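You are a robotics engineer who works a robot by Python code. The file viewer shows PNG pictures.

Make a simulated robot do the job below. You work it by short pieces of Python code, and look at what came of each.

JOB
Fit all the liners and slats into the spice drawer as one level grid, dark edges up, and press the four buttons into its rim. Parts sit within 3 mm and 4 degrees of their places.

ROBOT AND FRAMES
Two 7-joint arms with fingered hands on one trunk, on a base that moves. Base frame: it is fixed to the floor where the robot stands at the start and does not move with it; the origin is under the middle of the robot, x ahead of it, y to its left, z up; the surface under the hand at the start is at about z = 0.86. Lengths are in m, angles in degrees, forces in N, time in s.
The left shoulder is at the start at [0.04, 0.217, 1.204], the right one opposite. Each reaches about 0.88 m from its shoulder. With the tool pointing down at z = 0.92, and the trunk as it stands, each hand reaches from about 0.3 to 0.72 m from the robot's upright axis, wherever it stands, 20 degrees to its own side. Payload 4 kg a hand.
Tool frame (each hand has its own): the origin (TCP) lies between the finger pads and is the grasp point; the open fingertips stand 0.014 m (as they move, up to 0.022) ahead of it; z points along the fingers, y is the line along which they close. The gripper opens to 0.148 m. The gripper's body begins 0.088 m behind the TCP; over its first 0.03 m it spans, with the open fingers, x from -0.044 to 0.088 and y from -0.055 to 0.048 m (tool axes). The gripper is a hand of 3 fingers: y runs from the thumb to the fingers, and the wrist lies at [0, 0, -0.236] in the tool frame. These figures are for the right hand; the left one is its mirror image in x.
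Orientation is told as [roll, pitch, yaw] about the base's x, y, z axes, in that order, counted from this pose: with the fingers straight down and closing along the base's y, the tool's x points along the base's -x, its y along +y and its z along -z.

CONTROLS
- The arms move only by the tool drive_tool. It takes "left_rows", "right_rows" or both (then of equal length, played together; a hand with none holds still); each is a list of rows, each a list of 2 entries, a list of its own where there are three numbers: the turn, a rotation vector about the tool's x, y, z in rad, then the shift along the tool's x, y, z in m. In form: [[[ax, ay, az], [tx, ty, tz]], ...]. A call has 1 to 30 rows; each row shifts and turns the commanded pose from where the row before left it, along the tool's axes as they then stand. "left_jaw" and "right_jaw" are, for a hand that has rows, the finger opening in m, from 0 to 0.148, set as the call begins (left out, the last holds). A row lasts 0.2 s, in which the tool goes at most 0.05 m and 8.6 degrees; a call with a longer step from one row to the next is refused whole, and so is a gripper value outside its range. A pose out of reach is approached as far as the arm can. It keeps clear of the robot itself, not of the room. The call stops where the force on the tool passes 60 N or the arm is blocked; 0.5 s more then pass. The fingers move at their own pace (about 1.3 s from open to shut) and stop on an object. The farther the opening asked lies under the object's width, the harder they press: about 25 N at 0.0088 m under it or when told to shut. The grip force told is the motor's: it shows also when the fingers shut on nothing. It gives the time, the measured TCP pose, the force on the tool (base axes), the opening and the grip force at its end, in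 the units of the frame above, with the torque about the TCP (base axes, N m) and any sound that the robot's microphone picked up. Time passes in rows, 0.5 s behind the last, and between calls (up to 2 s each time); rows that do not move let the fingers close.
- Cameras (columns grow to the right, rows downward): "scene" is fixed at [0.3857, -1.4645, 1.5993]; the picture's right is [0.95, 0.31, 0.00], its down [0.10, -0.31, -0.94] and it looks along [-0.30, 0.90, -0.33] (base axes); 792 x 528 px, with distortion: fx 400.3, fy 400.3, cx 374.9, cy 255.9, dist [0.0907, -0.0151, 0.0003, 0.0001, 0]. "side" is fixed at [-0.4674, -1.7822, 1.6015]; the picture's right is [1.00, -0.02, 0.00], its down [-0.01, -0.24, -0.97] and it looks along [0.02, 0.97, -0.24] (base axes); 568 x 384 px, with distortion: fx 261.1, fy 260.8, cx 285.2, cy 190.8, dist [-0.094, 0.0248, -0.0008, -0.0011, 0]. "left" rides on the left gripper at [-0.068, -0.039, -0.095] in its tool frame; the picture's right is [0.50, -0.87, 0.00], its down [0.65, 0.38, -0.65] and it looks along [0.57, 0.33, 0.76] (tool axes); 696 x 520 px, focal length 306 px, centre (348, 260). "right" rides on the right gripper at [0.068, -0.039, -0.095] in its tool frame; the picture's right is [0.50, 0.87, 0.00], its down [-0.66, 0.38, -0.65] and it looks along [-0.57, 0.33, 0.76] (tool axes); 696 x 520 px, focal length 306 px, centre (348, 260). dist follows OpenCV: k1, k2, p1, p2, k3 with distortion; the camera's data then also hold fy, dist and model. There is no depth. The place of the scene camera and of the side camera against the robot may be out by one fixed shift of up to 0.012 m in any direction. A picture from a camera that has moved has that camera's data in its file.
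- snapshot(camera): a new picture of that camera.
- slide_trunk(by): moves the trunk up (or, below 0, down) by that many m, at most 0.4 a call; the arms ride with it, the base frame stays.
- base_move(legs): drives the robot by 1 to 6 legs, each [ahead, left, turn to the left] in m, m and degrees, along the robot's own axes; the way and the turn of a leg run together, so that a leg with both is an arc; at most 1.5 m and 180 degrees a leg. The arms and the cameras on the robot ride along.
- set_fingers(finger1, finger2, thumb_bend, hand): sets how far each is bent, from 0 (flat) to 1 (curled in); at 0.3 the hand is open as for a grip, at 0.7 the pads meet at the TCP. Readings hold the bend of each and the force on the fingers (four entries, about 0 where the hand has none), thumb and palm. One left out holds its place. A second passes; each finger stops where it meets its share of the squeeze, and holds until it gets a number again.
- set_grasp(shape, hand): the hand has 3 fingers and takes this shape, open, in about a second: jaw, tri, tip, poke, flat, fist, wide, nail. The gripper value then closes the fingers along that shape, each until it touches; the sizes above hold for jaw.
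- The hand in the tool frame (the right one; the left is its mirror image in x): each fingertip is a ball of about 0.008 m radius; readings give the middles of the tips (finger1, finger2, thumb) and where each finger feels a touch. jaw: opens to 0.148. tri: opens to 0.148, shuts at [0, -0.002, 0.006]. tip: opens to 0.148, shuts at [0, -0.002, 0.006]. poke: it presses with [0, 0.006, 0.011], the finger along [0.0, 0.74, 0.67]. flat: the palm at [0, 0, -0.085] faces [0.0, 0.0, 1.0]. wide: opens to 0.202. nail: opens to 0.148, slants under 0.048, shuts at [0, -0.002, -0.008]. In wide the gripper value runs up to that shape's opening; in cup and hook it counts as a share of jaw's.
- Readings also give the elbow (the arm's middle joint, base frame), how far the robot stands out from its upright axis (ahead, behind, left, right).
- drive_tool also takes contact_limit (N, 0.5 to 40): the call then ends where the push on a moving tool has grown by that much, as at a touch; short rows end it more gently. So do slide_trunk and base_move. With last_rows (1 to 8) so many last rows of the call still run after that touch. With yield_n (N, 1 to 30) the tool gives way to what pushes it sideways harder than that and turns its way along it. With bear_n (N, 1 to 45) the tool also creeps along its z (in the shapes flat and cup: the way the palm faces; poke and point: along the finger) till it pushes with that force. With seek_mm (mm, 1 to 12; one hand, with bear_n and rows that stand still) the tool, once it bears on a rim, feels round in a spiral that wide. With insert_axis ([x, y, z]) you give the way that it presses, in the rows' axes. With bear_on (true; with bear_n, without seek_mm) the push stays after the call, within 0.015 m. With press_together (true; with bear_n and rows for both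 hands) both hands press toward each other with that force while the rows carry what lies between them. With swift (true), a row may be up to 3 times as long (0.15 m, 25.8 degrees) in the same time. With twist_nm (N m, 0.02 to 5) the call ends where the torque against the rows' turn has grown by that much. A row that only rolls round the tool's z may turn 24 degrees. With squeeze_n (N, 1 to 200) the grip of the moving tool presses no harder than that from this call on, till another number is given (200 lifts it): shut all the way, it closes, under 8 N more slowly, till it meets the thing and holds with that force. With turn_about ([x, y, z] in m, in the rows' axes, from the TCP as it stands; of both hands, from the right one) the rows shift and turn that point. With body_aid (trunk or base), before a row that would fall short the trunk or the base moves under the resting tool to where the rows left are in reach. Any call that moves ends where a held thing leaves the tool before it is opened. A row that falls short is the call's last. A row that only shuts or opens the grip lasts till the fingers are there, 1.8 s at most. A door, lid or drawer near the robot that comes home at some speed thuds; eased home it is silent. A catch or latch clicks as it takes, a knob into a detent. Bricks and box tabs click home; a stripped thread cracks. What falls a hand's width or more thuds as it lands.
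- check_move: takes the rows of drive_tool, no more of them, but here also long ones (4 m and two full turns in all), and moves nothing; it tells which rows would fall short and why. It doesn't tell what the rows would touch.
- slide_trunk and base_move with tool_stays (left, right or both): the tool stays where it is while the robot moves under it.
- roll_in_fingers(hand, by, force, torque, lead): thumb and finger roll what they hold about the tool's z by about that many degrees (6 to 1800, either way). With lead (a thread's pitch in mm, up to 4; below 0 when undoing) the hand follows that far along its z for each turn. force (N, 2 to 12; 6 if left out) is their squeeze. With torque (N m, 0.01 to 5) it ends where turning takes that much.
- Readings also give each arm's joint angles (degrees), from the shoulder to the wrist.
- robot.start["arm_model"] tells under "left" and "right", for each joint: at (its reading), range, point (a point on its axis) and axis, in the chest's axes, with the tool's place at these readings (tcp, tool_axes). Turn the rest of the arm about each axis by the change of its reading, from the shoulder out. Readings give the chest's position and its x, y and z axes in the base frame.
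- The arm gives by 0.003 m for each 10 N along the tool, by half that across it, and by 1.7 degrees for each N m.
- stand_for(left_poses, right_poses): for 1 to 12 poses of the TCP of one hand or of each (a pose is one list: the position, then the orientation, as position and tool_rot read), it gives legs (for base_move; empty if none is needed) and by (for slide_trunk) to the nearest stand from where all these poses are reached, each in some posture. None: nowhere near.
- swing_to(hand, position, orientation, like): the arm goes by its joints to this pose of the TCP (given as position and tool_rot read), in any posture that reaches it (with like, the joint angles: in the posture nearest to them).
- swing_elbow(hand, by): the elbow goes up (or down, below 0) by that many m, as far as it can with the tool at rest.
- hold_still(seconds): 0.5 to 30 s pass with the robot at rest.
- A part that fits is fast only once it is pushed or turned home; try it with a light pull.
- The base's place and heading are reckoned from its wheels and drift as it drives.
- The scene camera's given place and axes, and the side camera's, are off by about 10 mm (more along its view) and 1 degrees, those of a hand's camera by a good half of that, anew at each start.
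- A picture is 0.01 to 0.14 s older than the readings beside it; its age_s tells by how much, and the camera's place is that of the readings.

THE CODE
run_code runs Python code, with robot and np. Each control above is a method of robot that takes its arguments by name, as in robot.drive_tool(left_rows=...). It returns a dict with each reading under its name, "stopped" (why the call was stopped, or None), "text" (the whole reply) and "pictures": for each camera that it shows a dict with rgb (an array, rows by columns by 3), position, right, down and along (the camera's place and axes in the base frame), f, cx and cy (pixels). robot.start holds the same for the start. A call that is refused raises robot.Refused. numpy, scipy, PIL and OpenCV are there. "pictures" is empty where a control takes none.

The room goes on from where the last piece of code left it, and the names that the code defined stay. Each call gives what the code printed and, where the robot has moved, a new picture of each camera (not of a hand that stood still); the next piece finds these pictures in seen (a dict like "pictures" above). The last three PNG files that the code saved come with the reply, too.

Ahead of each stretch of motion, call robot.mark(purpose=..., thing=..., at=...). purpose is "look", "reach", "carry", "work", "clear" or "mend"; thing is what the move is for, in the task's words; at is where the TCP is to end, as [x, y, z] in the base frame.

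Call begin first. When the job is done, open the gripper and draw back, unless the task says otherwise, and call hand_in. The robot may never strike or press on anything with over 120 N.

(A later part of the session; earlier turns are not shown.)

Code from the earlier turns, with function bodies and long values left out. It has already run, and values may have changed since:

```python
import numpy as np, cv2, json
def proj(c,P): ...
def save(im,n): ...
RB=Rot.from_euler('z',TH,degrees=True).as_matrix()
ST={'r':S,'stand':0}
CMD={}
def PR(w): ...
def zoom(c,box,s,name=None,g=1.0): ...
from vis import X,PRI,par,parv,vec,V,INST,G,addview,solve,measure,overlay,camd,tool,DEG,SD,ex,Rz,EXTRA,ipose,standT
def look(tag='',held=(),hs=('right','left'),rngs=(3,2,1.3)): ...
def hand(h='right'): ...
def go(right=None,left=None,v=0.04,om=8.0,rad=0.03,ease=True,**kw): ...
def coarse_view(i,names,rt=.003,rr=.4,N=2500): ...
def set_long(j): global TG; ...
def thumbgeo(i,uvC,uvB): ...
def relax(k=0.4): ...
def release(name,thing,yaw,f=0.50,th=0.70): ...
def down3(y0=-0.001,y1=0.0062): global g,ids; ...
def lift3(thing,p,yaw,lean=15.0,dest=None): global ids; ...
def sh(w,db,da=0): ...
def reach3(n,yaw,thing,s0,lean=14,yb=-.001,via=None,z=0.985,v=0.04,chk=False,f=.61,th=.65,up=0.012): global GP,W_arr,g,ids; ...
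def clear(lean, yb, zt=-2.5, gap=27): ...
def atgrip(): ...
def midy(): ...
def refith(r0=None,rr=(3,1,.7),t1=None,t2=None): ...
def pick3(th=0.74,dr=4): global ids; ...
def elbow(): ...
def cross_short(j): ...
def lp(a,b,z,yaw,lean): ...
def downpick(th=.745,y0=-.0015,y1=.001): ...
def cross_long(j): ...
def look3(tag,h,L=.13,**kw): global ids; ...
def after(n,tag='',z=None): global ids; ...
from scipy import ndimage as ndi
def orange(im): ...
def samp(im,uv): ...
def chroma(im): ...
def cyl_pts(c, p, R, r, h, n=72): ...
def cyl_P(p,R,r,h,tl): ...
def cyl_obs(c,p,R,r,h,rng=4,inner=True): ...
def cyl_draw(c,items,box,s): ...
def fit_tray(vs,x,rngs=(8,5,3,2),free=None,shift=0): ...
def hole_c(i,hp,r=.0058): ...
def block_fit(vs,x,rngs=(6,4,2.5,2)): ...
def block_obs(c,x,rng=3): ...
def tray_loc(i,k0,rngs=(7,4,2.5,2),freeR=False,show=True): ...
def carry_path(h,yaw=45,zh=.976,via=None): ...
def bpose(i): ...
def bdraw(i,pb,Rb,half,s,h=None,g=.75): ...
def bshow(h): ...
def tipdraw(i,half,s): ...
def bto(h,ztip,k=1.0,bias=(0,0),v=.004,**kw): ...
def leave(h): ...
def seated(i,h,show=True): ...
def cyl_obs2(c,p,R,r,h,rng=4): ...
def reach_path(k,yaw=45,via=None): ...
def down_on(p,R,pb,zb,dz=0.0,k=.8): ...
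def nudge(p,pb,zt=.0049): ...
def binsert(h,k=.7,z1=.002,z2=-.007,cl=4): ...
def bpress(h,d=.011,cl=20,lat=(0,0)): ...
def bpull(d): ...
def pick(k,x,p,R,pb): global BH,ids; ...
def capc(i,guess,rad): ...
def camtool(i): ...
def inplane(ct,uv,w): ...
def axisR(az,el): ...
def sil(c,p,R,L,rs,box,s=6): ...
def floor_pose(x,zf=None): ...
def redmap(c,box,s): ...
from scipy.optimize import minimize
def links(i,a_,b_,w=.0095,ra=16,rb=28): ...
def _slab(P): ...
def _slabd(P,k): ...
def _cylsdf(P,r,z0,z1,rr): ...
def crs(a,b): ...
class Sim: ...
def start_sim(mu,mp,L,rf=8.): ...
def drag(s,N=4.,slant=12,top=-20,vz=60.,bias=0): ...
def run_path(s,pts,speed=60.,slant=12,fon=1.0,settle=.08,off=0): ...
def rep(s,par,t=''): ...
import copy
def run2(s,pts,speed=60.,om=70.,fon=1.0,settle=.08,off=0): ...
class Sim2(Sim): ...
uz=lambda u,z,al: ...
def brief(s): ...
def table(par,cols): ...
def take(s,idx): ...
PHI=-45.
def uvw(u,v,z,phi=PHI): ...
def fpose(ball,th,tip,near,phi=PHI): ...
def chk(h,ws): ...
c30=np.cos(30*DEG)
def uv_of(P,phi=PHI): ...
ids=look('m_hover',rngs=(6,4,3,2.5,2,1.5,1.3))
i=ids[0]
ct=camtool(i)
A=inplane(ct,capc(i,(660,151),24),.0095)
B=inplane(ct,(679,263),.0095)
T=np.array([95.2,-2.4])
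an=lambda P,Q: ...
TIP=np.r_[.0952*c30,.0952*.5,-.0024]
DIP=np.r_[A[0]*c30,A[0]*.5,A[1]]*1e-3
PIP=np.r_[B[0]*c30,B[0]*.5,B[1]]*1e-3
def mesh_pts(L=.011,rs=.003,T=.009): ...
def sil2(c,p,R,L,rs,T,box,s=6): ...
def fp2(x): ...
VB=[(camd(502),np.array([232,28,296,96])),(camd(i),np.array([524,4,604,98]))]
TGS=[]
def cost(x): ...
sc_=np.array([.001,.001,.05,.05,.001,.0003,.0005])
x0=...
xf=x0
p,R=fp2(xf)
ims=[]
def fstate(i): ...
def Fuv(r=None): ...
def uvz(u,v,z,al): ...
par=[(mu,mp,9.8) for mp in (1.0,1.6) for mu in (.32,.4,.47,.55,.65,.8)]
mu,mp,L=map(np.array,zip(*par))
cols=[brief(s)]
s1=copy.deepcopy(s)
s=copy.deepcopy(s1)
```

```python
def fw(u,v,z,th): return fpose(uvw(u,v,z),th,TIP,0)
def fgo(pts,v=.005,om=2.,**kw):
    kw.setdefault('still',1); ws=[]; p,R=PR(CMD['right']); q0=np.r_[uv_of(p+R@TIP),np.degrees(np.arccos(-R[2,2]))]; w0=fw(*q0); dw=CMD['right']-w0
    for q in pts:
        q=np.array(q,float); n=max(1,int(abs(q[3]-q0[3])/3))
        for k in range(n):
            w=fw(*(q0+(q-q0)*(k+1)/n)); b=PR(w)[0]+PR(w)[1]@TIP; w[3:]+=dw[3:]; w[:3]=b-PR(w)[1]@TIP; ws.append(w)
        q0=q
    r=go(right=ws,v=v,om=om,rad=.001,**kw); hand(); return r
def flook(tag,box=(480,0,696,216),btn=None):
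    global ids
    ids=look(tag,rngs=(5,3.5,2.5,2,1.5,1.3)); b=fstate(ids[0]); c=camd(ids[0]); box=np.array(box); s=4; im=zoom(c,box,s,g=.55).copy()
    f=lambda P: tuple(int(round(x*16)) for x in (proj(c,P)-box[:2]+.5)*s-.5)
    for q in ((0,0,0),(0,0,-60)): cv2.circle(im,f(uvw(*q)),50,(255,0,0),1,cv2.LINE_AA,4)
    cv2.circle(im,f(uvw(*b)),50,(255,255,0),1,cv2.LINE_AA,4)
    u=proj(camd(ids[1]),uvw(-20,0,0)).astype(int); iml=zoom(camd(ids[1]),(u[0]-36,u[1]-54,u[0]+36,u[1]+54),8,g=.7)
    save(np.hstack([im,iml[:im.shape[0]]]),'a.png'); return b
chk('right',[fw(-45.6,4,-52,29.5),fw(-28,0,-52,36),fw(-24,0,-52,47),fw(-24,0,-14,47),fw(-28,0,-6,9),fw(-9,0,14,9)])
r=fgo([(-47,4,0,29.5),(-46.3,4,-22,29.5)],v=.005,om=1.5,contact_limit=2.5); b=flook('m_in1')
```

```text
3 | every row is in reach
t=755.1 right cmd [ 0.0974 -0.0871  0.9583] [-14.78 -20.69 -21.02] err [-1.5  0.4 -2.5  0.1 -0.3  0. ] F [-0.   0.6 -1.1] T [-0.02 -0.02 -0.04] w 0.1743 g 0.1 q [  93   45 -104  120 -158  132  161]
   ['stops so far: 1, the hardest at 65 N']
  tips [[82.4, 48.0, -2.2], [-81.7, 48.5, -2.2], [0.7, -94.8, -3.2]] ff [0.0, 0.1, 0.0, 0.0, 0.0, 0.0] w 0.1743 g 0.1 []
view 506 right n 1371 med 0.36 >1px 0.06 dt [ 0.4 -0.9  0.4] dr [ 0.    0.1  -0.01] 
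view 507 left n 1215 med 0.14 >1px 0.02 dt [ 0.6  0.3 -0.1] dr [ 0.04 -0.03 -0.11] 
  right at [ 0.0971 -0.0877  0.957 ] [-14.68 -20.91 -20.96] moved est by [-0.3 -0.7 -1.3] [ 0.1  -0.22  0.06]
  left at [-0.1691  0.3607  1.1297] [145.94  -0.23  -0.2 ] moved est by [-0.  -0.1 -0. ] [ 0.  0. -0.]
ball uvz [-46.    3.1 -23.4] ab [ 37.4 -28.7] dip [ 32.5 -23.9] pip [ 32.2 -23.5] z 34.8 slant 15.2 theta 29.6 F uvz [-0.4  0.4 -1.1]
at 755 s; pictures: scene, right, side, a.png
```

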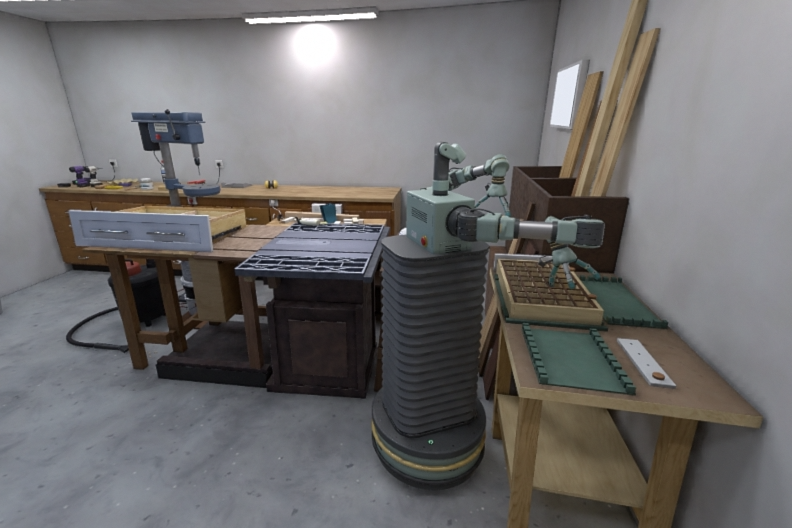

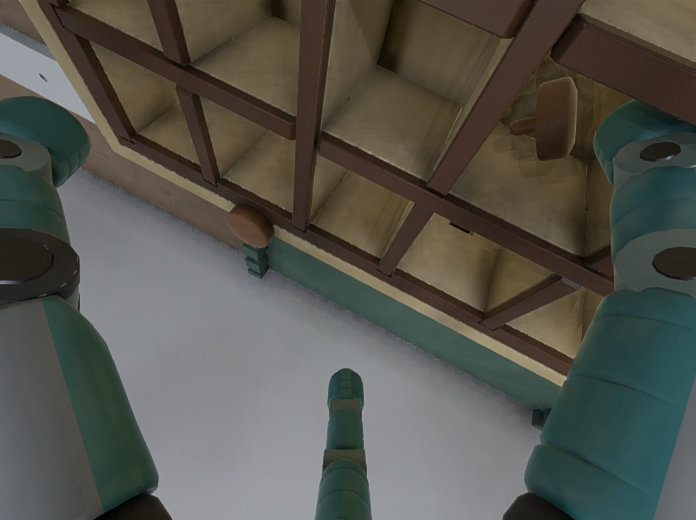

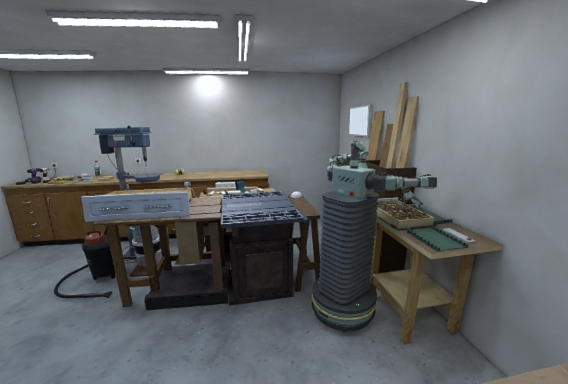

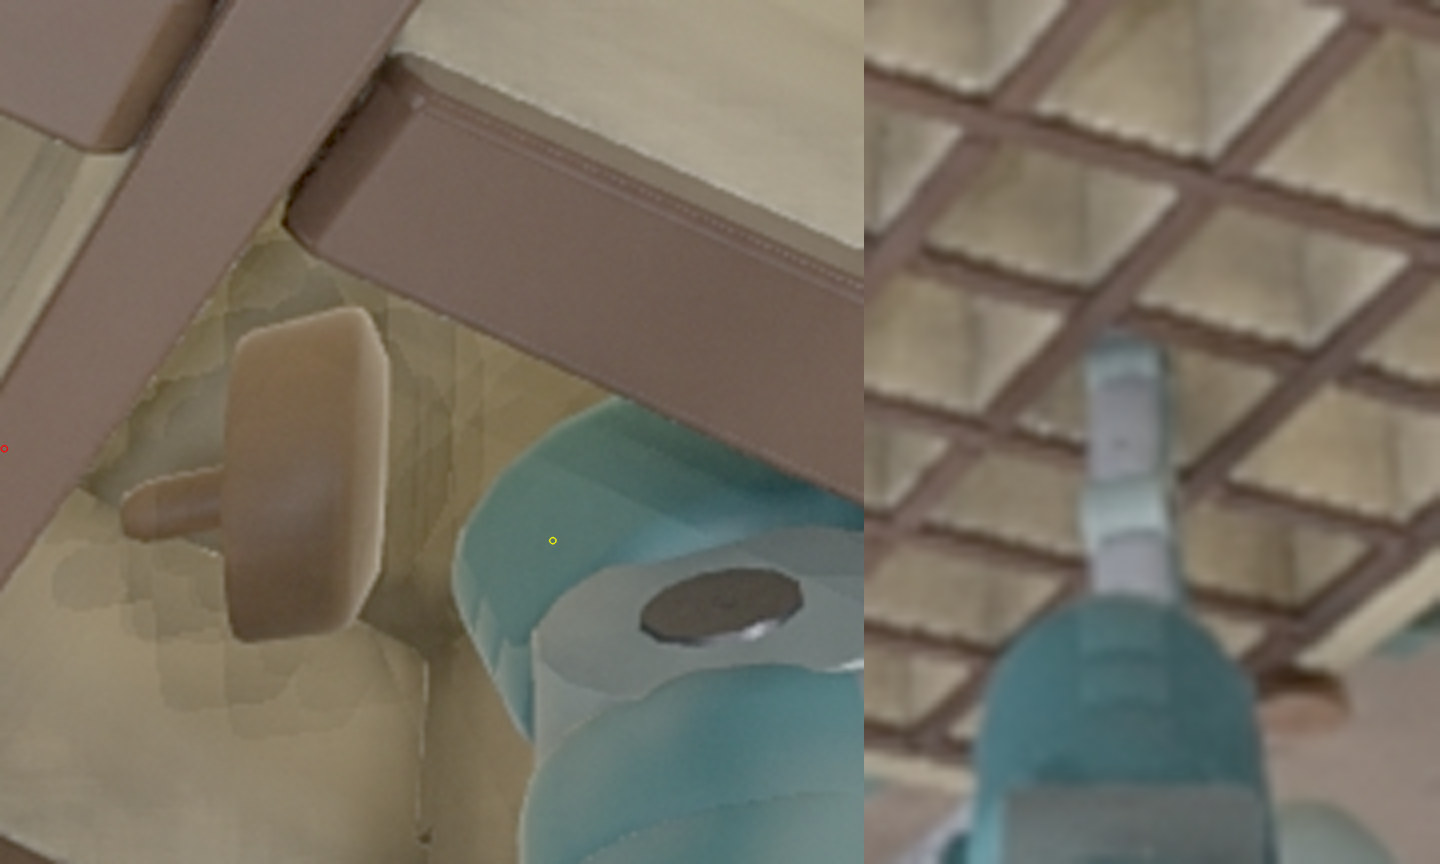

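```python
r=fgo([(-46,3.6,-44,29.6),(-45.3,3.8,-53.5,29.6)],v=.004,om=1.5,contact_limit=3); b=flook('m_floor')
```

```text
t=757.5 right cmd [ 0.0981 -0.0877  0.9269] [-14.68 -20.91 -20.95] err [-0.3  1.5  0.2  0.  -0.  -0. ] F [-0.9 -0.3  0.5] T [ 0.01  0.02 -0.01] w 0.1743 g 0.0 q [  89   44 -104  118 -160  129  162]
   ['stops so far: 1, the hardest at 65 N']
  tips [[82.4, 48.0, -2.2], [-81.7, 48.5, -2.2], [0.7, -94.8, -3.2]] ff [0.0, 0.1, 0.0, 0.1, 0.0, 0.0] w 0.1743 g 0.0 []
view 508 right n 1074 med 0.54 >1px 0.15 dt [-0.1  0.6  1.2] dr [-0.03 -0.18  0.26] 
view 509 left n 1176 med 0.14 >1px 0.02 dt [ 0.5  0.3 -0.1] dr [ 0.04 -0.02 -0.1 ] 
  right at [ 0.098  -0.0877  0.9279] [-14.44 -20.88 -21.32] moved est by [-0.  0.  1.] [ 0.24  0.03 -0.37]
  left at [-0.169   0.3607  1.1297] [145.94  -0.22  -0.19] moved est by [0. 0. 0.] [0. 0. 0.]
ball uvz [-45.2   3.5 -52.9] ab [ 38.2 -29. ] dip [ 33.3 -24.1] pip [ 32.8 -23.7] z 5.3 slant 15.4 theta 29.8 F uvz [-0.4 -0.8  0.5]
at 757 s; pictures: scene, right, side, a.png
```

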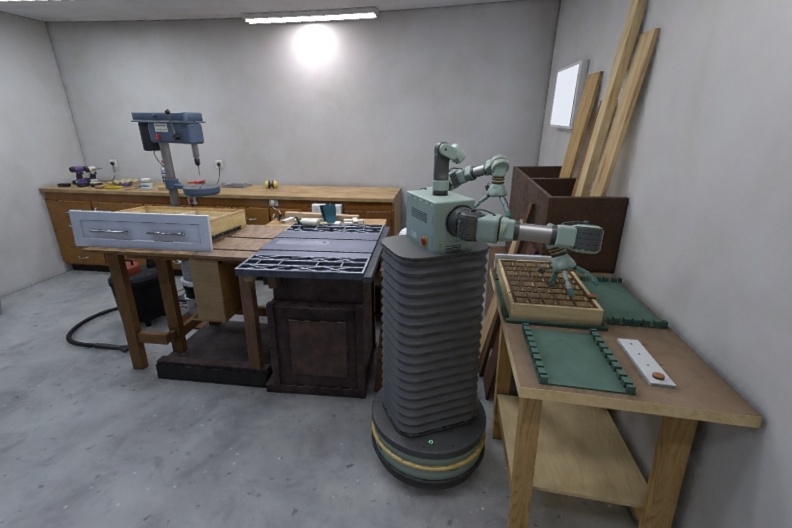

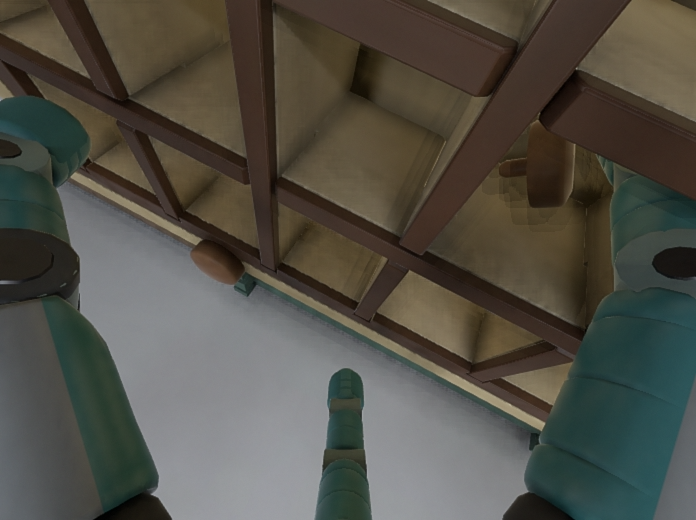

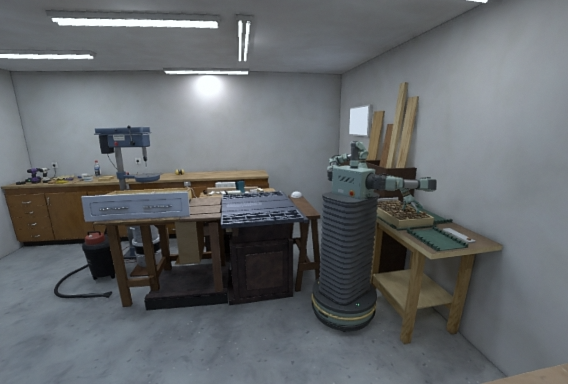

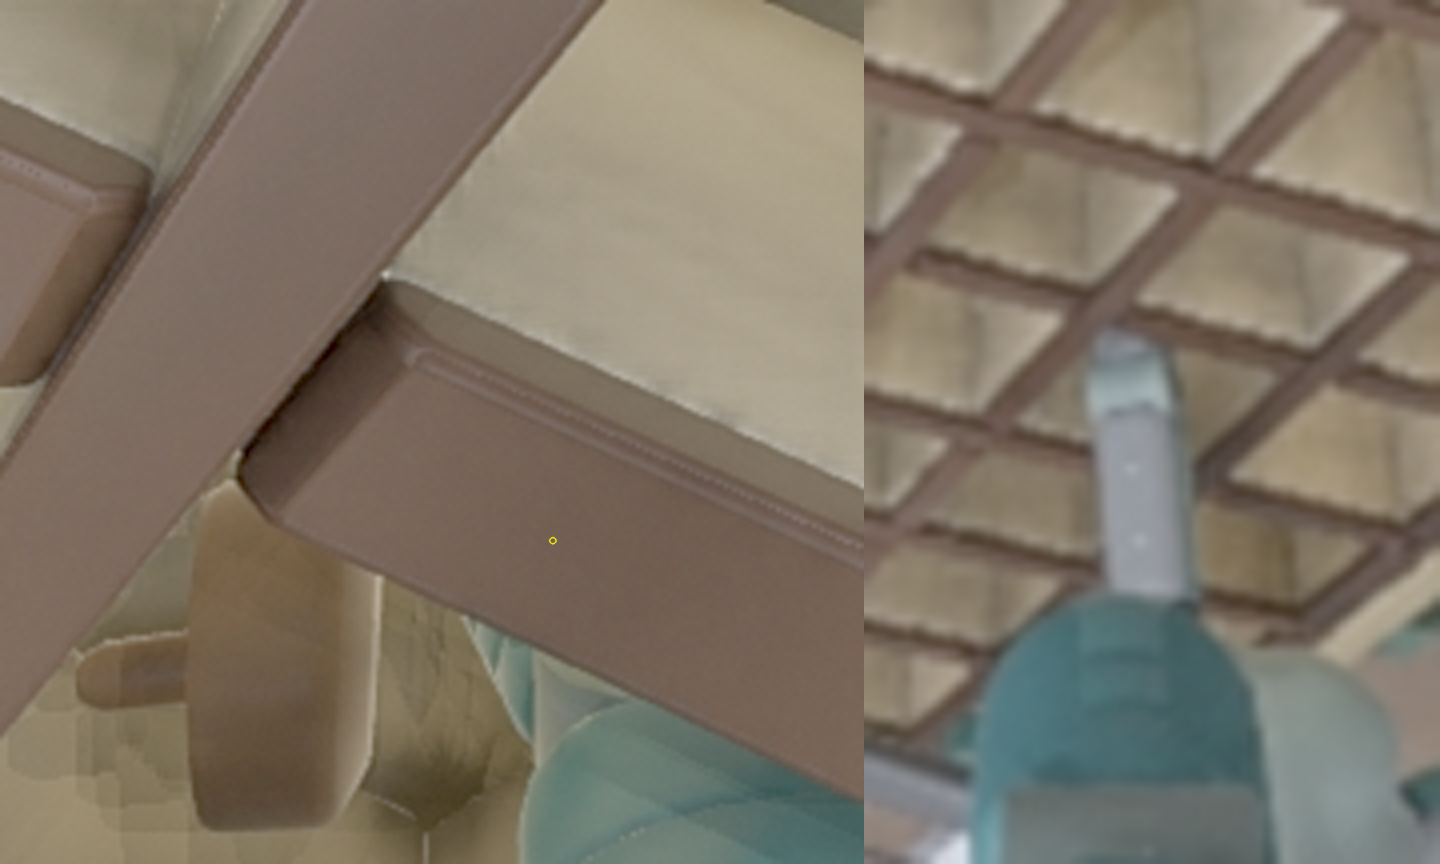

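```python
r=fgo([(-44.2,4.0,-57,29.8)],v=.0012,om=1.5,contact_limit=2.2); b=flook('m_floor2')
```

```text
t=758.9 right cmd [ 0.0991 -0.088   0.9237] [-14.44 -20.85 -21.29] err [-1.9  2.2  0.8 -0.2 -0.1  0.4] F [0.6 0.6 0.2] T [0.03 0.01 0.  ] w 0.1763 g 0.1 q [  88   44 -104  118 -160  129  162]
  STOP: stopped in row 5 (right hand): the force on the tool changed by as much as was asked; the commanded pose now lies on the row's line, as far along as the tool got
   ['stops so far: 1, the hardest at 65 N', "stopped in row 5 (right hand): the force on the tool changed by as much as was asked; the commanded pose now lies on the row's line, as far along as the tool got"]
  tips [[83.4, 48.2, -3.2], [-81.7, 48.5, -2.2], [0.7, -94.8, -3.2]] ff [0.3, 0.0, 0.0, 0.1, 0.1, 0.0] w 0.1763 g 0.1 []
view 510 right n 983 med 0.40 >1px 0.17 dt [ 0.1 -0.7  1.2] dr [-0.01 -0.12 -0.03] 
view 511 left n 1174 med 0.13 >1px 0.02 dt [ 0.5  0.4 -0. ] dr [ 0.04 -0.02 -0.1 ] 
  right at [ 0.0964 -0.0873  0.9262] [-14.71 -20.94 -20.97] moved est by [-0.8 -1.5  1.6] [-0.07 -0.01 -0.08]
  left at [-0.169   0.3608  1.1297] [145.95  -0.23  -0.18] moved est by [ 0.1  0.1 -0.1] [ 0.01 -0.01  0.01]
ball uvz [-46.8   3.  -54.3] ab [ 36.7 -28.2] dip [ 31.9 -23.4] pip [ 31.6 -23. ] z 3.9 slant 15.2 theta 29.6 F uvz [-0.   0.9  0.2]
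at 759 s; pictures: scene, side, a.png
```

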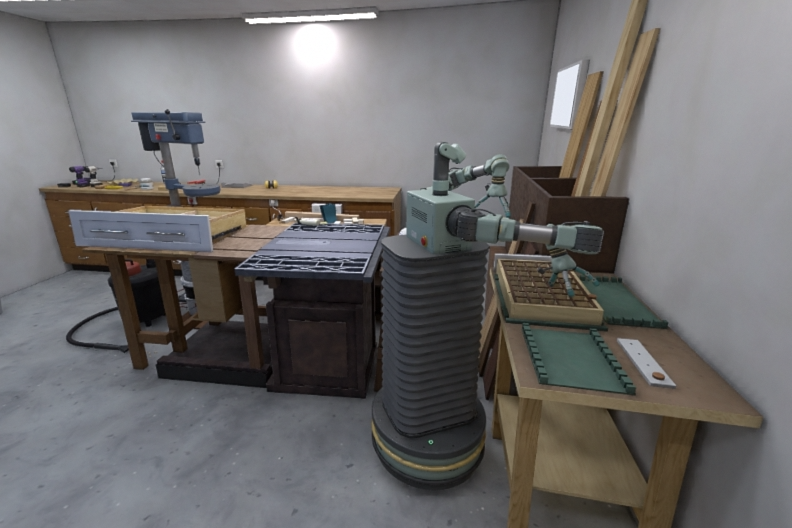

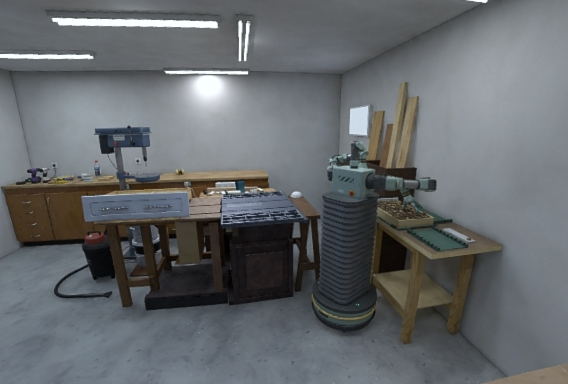

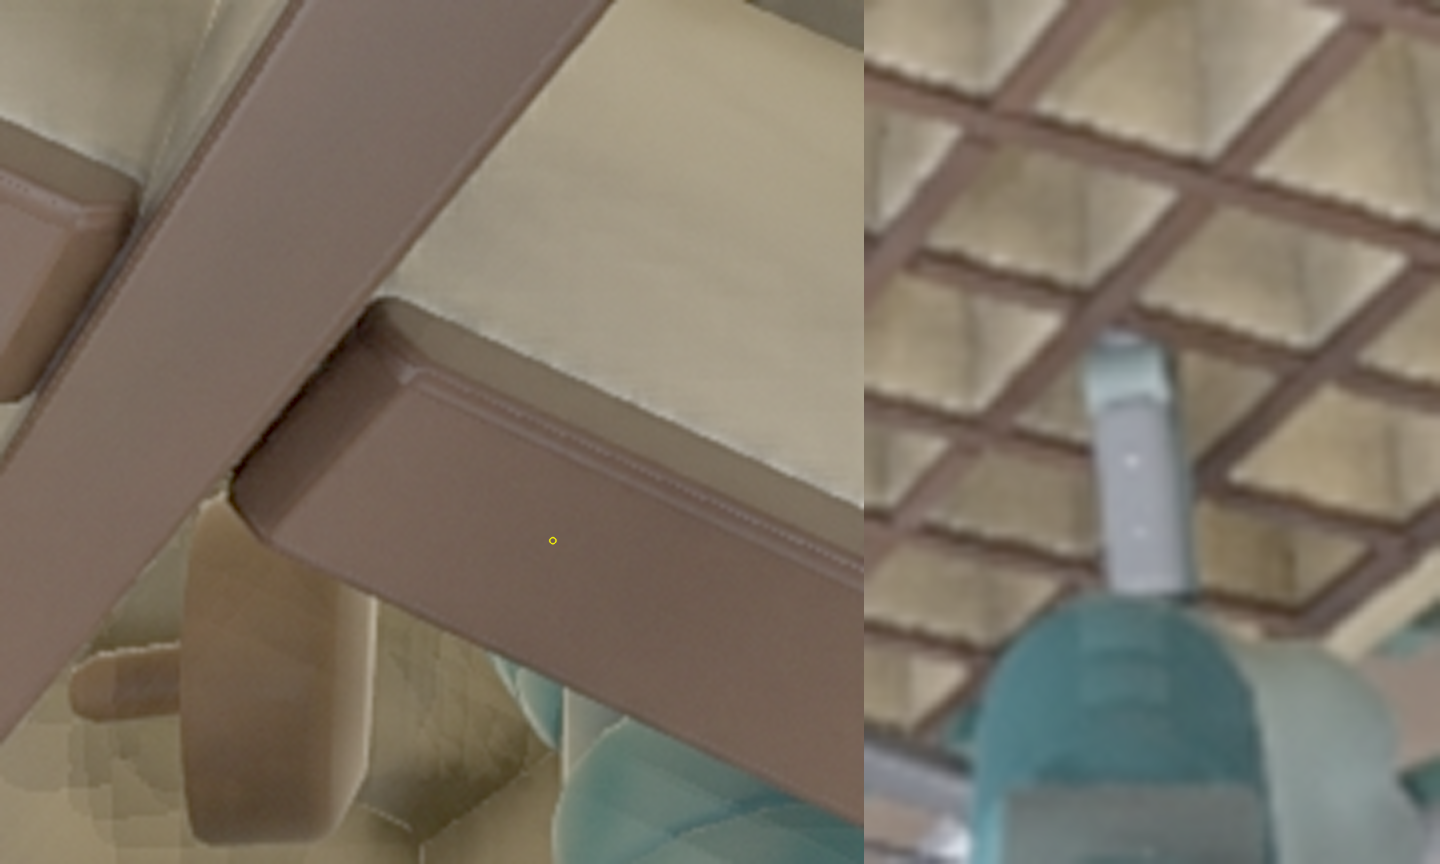

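```python
r=fgo([(-41,4.5,-54.0,29.6),(-35,3,-54.0,32),(-29,0.5,-54.0,36)],v=.002,om=1.0,contact_limit=5); b=flook('m_push')
```

```text
t=762.2 right cmd [ 0.1033 -0.0977  0.9355] [-14.71 -25.44 -25.48] err [ 0.5  2.1 -1.4 -0.1  0.4  0.3] F [-1.2  1.3  1.3] T [0.13 0.13 0.04] w 0.1746 g 0.0 q [  91   43 -109  119 -164  133  163]
   ['stops so far: 1, the hardest at 65 N']
  tips [[83.2, 48.3, -2.5], [-81.7, 48.5, -2.2], [0.7, -94.8, -3.2]] ff [2.2, 0.0, 0.0, 0.0, 0.0, 0.1] w 0.1746 g 0.0 [('right_touch', [[0.0854, 0.0474, 0.0018], None, None])]
view 512 right n 948 med 0.52 >1px 0.23 dt [ 0.4 -0.4  0.8] dr [ 0.01 -0.07 -0.01] 
view 513 left n 1176 med 0.14 >1px 0.02 dt [ 0.6  0.3 -0.1] dr [ 0.04 -0.02 -0.11] 
  right at [ 0.1045 -0.0962  0.9359] [-14.73 -24.78 -25.29] moved est by [1.2 1.5 0.4] [-0.02  0.66  0.19]
  left at [-0.1692  0.3608  1.1297] [145.93  -0.23  -0.21] moved est by [-0.3  0.   0. ] [-0.02  0.   -0.02]
ball uvz [-29.8   2.6 -52.8] ab [ 48.5 -40.5] dip [ 41.7 -34. ] pip [ 39.  -31.4] z 4.4 slant 21.0 theta 35.4 F uvz [-1.8  0.1  1.3]
at 762 s; pictures: scene, right, side, a.png
```

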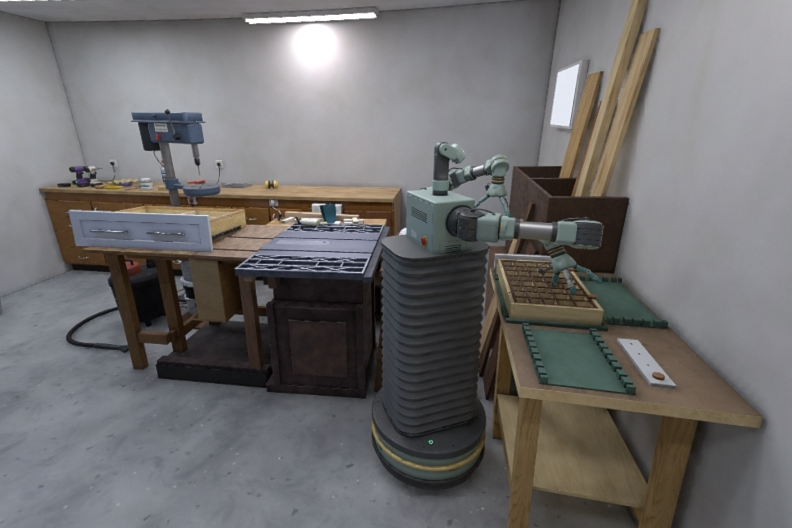

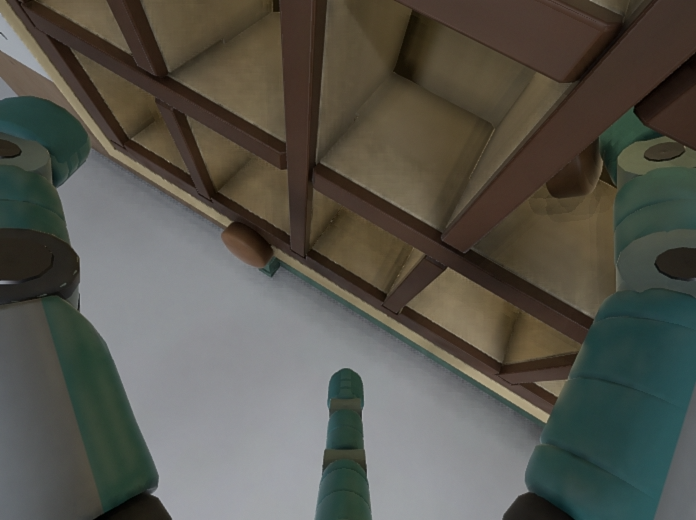

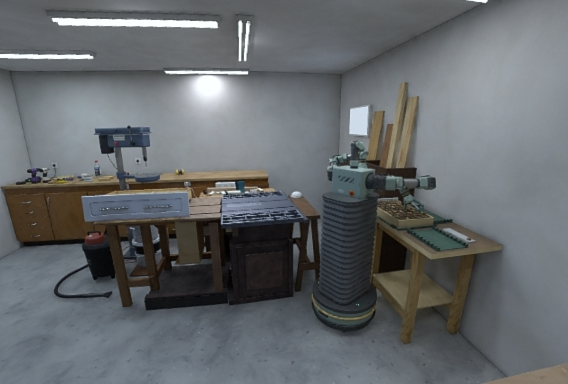

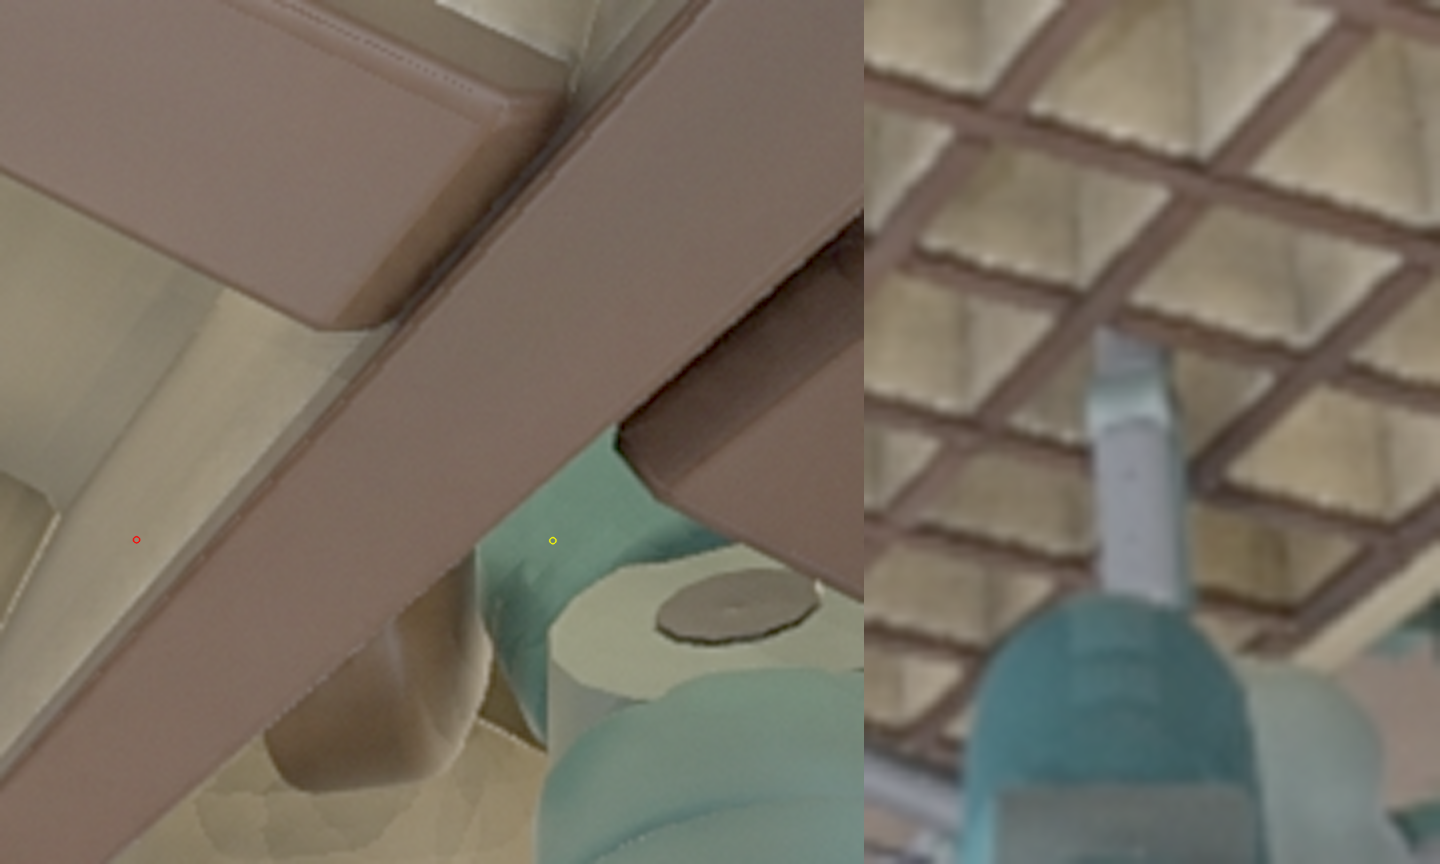

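```python
def bpose_uv(u,v,z,az,el,T=.010):
    # u,v,z: centre of the underside; az: turn of the stem from the diagonal (to +v), el: tilt of the top face upward
    R=axisR((PHI+180+az)*DEG,el*DEG); return uvw(u,v,z)+T*R[:,2],R
def bover(i,poses,box=(480,60,696,240),s=6,g=.5):
    c=camd(i); box=np.array(box); im=zoom(c,box,s,g=g).copy(); th=np.arange(72)*np.pi/36; ring=np.c_[np.cos(th),np.sin(th),0*th]
    for q,col in zip(poses,((255,0,0),(0,0,255),(255,255,0))):
        p,R=bpose_uv(*q)
        for P in (ring*.014+[0,0,-.0012],ring*.014+[0,0,-.0098],ring*.0027+[0,0,-.019]):
            uv=(proj(c,p+P@R.T)-box[:2]+.5)*s-.5
            for x in uv: cv2.circle(im,tuple(np.round(x*16).astype(int)),20,col,-1,cv2.LINE_AA,4)
    return im
save(bover(ids[0],[(-14,0,-46,0,0),(-16,4,-46,-12,0)]),'a.png')
```

```text
at 762 s; pictures: a.png
```

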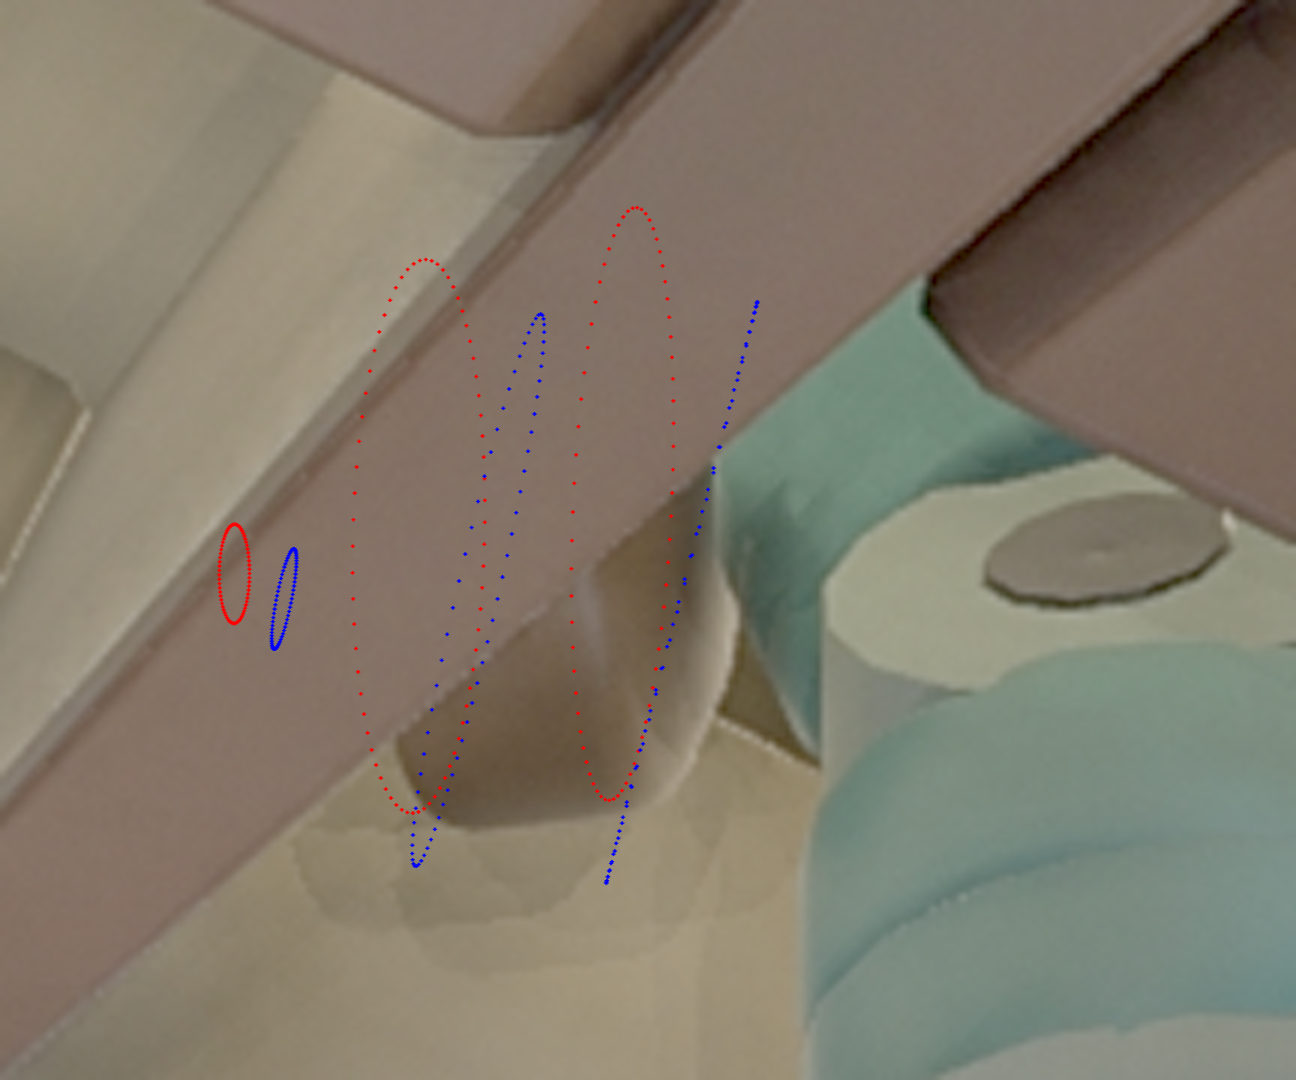

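```python
r=fgo([(-27.5,1.2,-52.8,40),(-25,0.8,-52.8,46)],v=.0015,om=1.2,contact_limit=7); b=flook('m_push2')
save(bover(ids[0],[(-14,0,-46,0,0),(-14,0,-43,0,-15)]),'b.png')
```

```text
t=765.3 right cmd [ 0.0987 -0.093   0.9495] [-14.73 -32.27 -32.78] err [-0.7  1.2 -1.3 -0.2 -0.2  0.2] F [-3.6  4.4 -0.9] T [ 0.23  0.14 -0.02] w 0.1756 g 0.0 q [  98   34 -121  120 -165  137  170]
   ['stops so far: 1, the hardest at 65 N']
  tips [[83.9, 48.7, -4.3], [-81.7, 48.5, -2.2], [0.7, -94.8, -3.2]] ff [4.9, 0.1, 0.1, 0.0, 0.0, 0.0] w 0.1756 g 0.0 [('right_touch', [[0.0807, 0.0468, -0.0002], None, None])]
view 514 right n 575 med 0.36 >1px 0.16 dt [ 0.5  0.1 -0.9] dr [0.05 0.06 0.12] 
view 515 left n 1148 med 0.15 >1px 0.02 dt [ 1.1  0.5 -0.3] dr [ 0.14  0.04 -0.01] 
  right at [ 0.098  -0.0924  0.9471] [-14.83 -32.32 -32.61] moved est by [-0.7  0.6 -2.4] [-0.1  -0.05  0.18]
  left at [-0.1696  0.3616  1.1294] [145.95  -0.29  -0.21] moved est by [-0.3  0.7 -0.3] [ 0.02 -0.06 -0.01]
ball uvz [-26.    0.8 -55.1] ab [ 49.8 -44.4] dip [ 40.1 -34.8] pip [ 33.2 -28. ] z -1.3 slant 31.5 theta 45.9 F uvz [-5.6  0.6 -0.9]
at 765 s; pictures: scene, right, side, a.png, b.png
```

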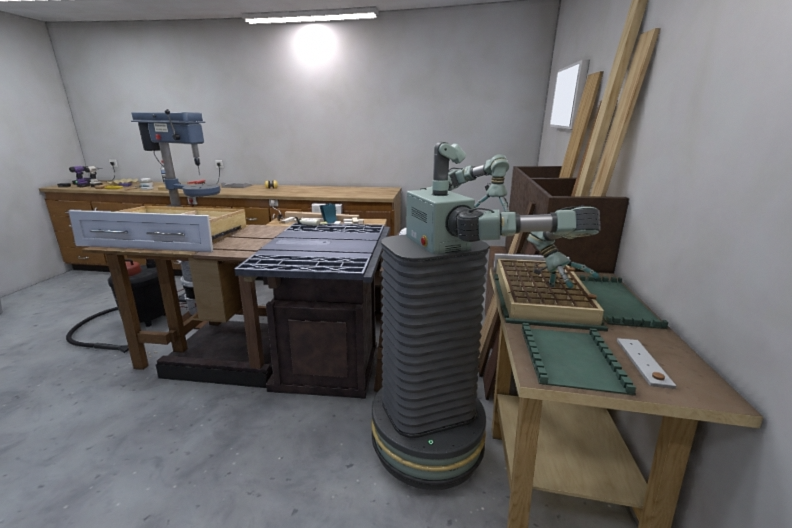

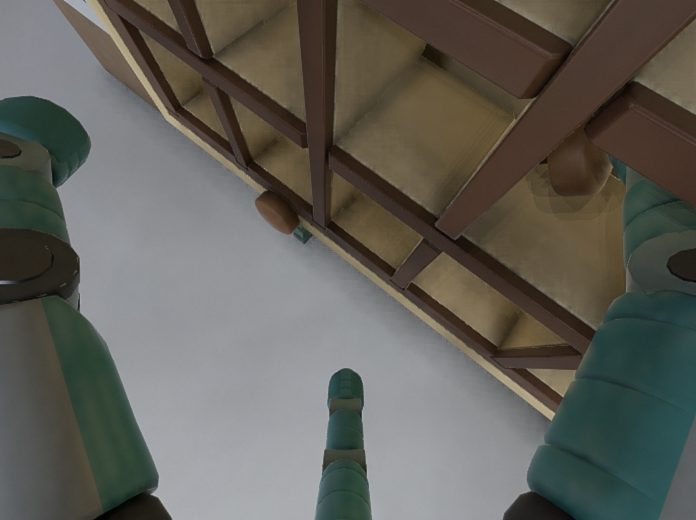

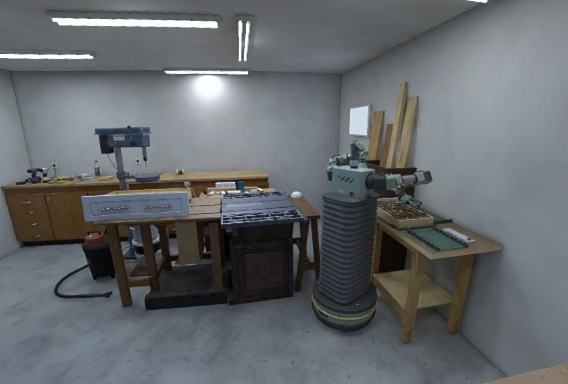

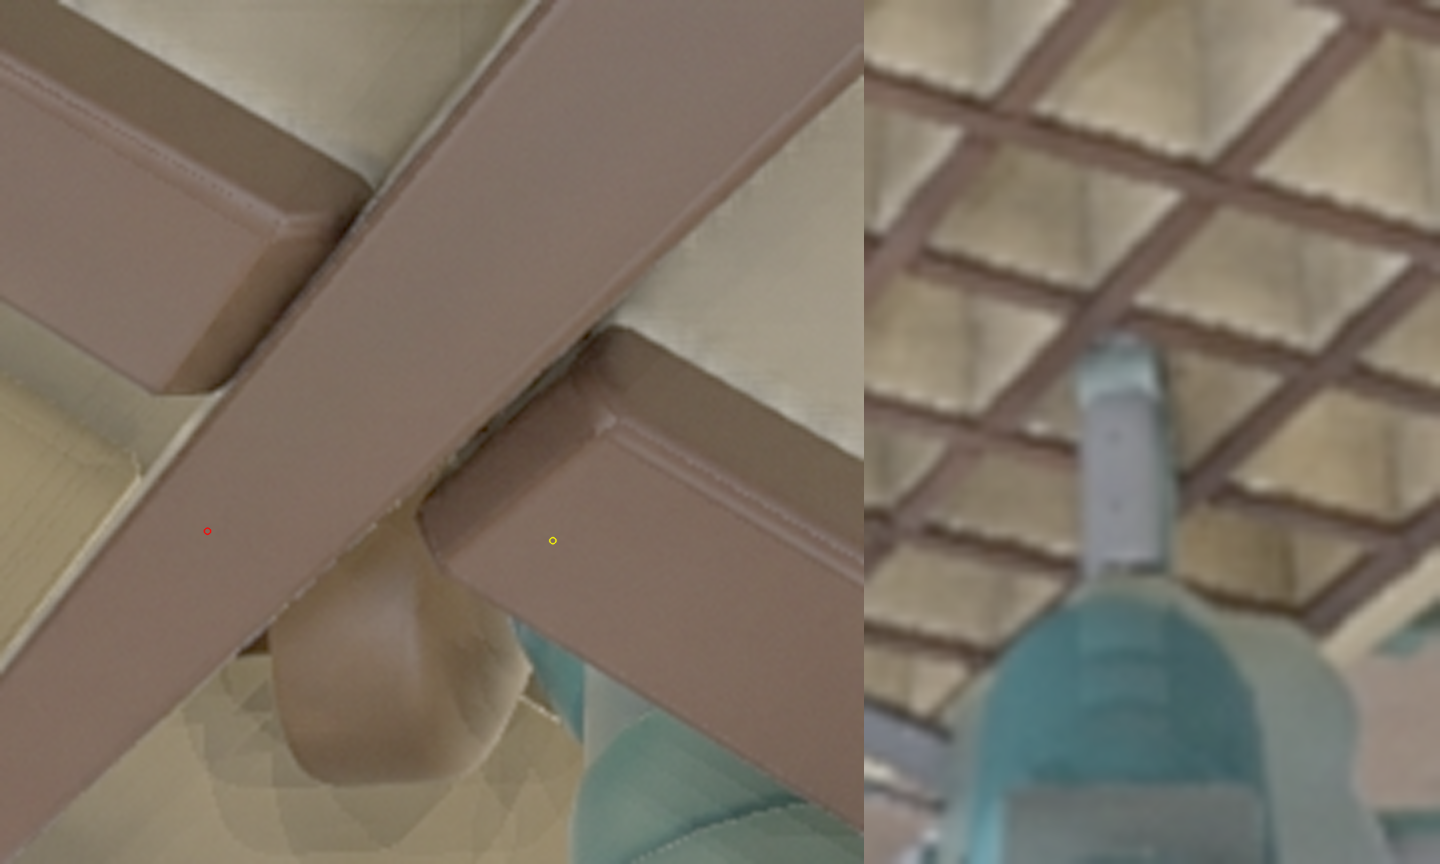

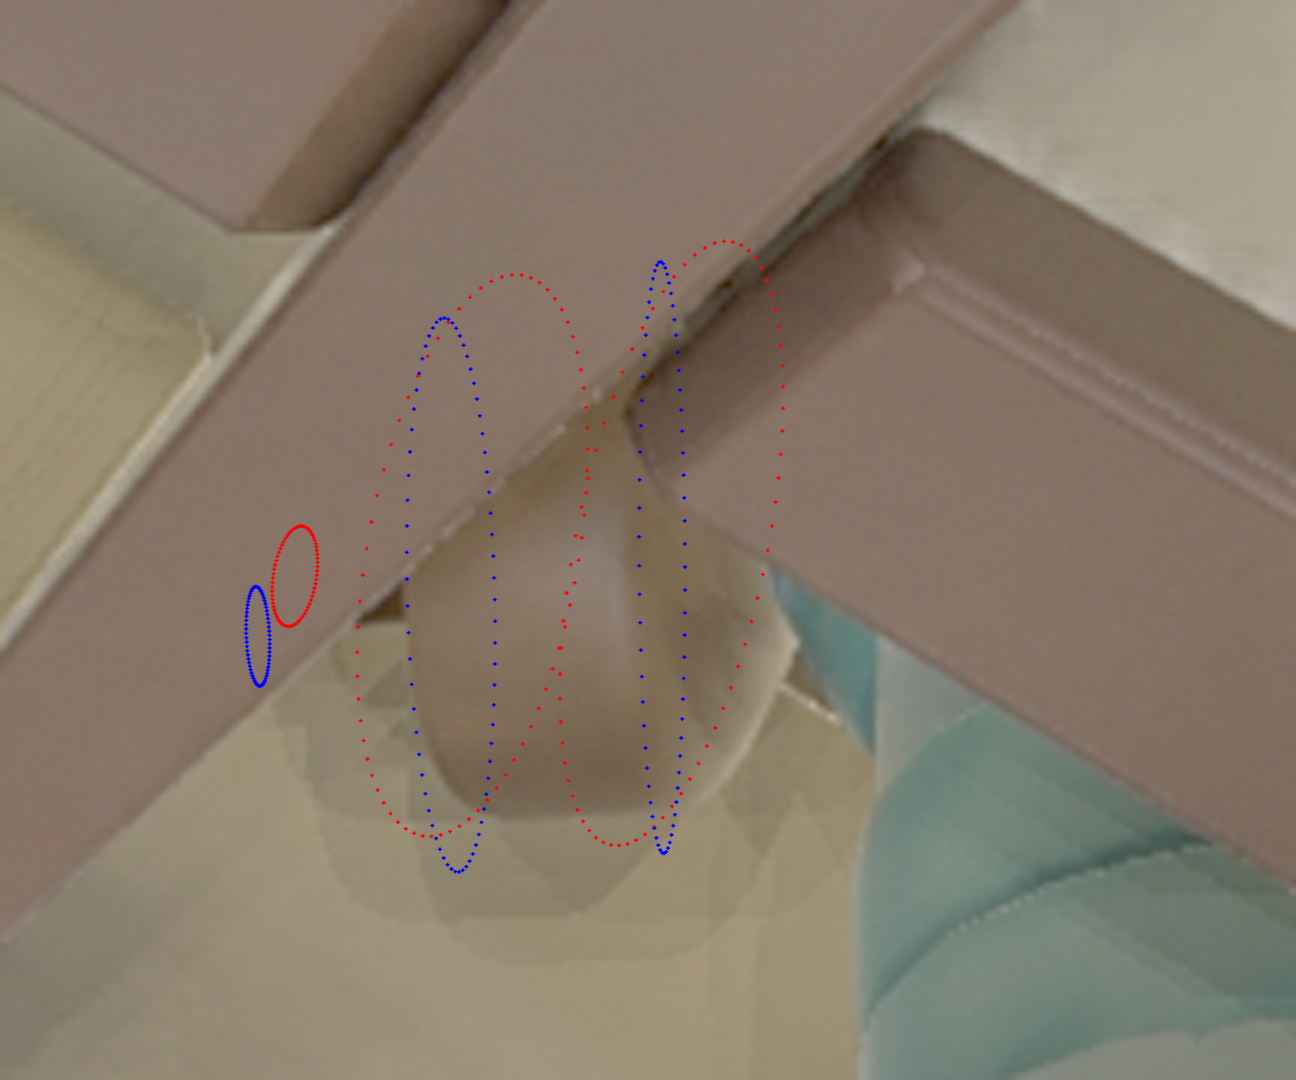

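```python
def frel(pts,**kw):
    p,R=PR(CMD['right']); q0=np.r_[uv_of(p+R@TIP),np.degrees(np.arccos(-R[2,2]))]
    return fgo([q0+np.array(q) for q in pts],**kw)
r=frel([(0,0,7,0)],v=.0012,still=2); b=flook('m_up1')
save(bover(ids[0],[(-14,0,-41,0,0),(-14,0,-41,0,20)]),'b.png')
```

```text
t=767.5 right cmd [ 0.098  -0.0924  0.9541] [-14.83 -32.32 -32.61] err [-1.3  1.2  0.7  0.  -0.   0.1] F [-4.5  4.3 -2.2] T [0.21 0.24 0.01] w 0.1759 g 0.0 q [  99   34 -121  120 -164  138  169]
   ['stops so far: 1, the hardest at 65 N']
  tips [[82.9, 47.7, -3.5], [-81.7, 48.5, -2.2], [0.7, -94.8, -3.2]] ff [6.0, 0.0, 0.0, 0.0, 0.0, 0.0] w 0.1759 g 0.0 [('right_touch', [[0.0801, 0.0457, 0.0025], None, None])]
view 516 right n 977 med 0.47 >1px 0.18 dt [ 0.1 -0.1  0.8] dr [ 0.01 -0.02  0.03] 
view 517 left n 1167 med 0.15 >1px 0.02 dt [ 1.   0.6 -0.3] dr [0.16 0.04 0.  ] 
  right at [ 0.0974 -0.0927  0.9566] [-14.86 -32.39 -32.49] moved est by [-0.6 -0.3  2.5] [-0.03 -0.07  0.11]
  left at [-0.1698  0.3618  1.1294] [145.96  -0.28  -0.22] moved est by [-0.3  0.2  0.1] [ 0.01  0.   -0.01]
ball uvz [-26.3   0.1 -45.5] ab [ 49.2 -44.8] dip [ 39.5 -35.1] pip [ 32.6 -28.2] z 8.3 slant 31.5 theta 45.9 F uvz [-6.2 -0.1 -2.2]
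at 768 s; pictures: scene, right, side, a.png, b.png
```

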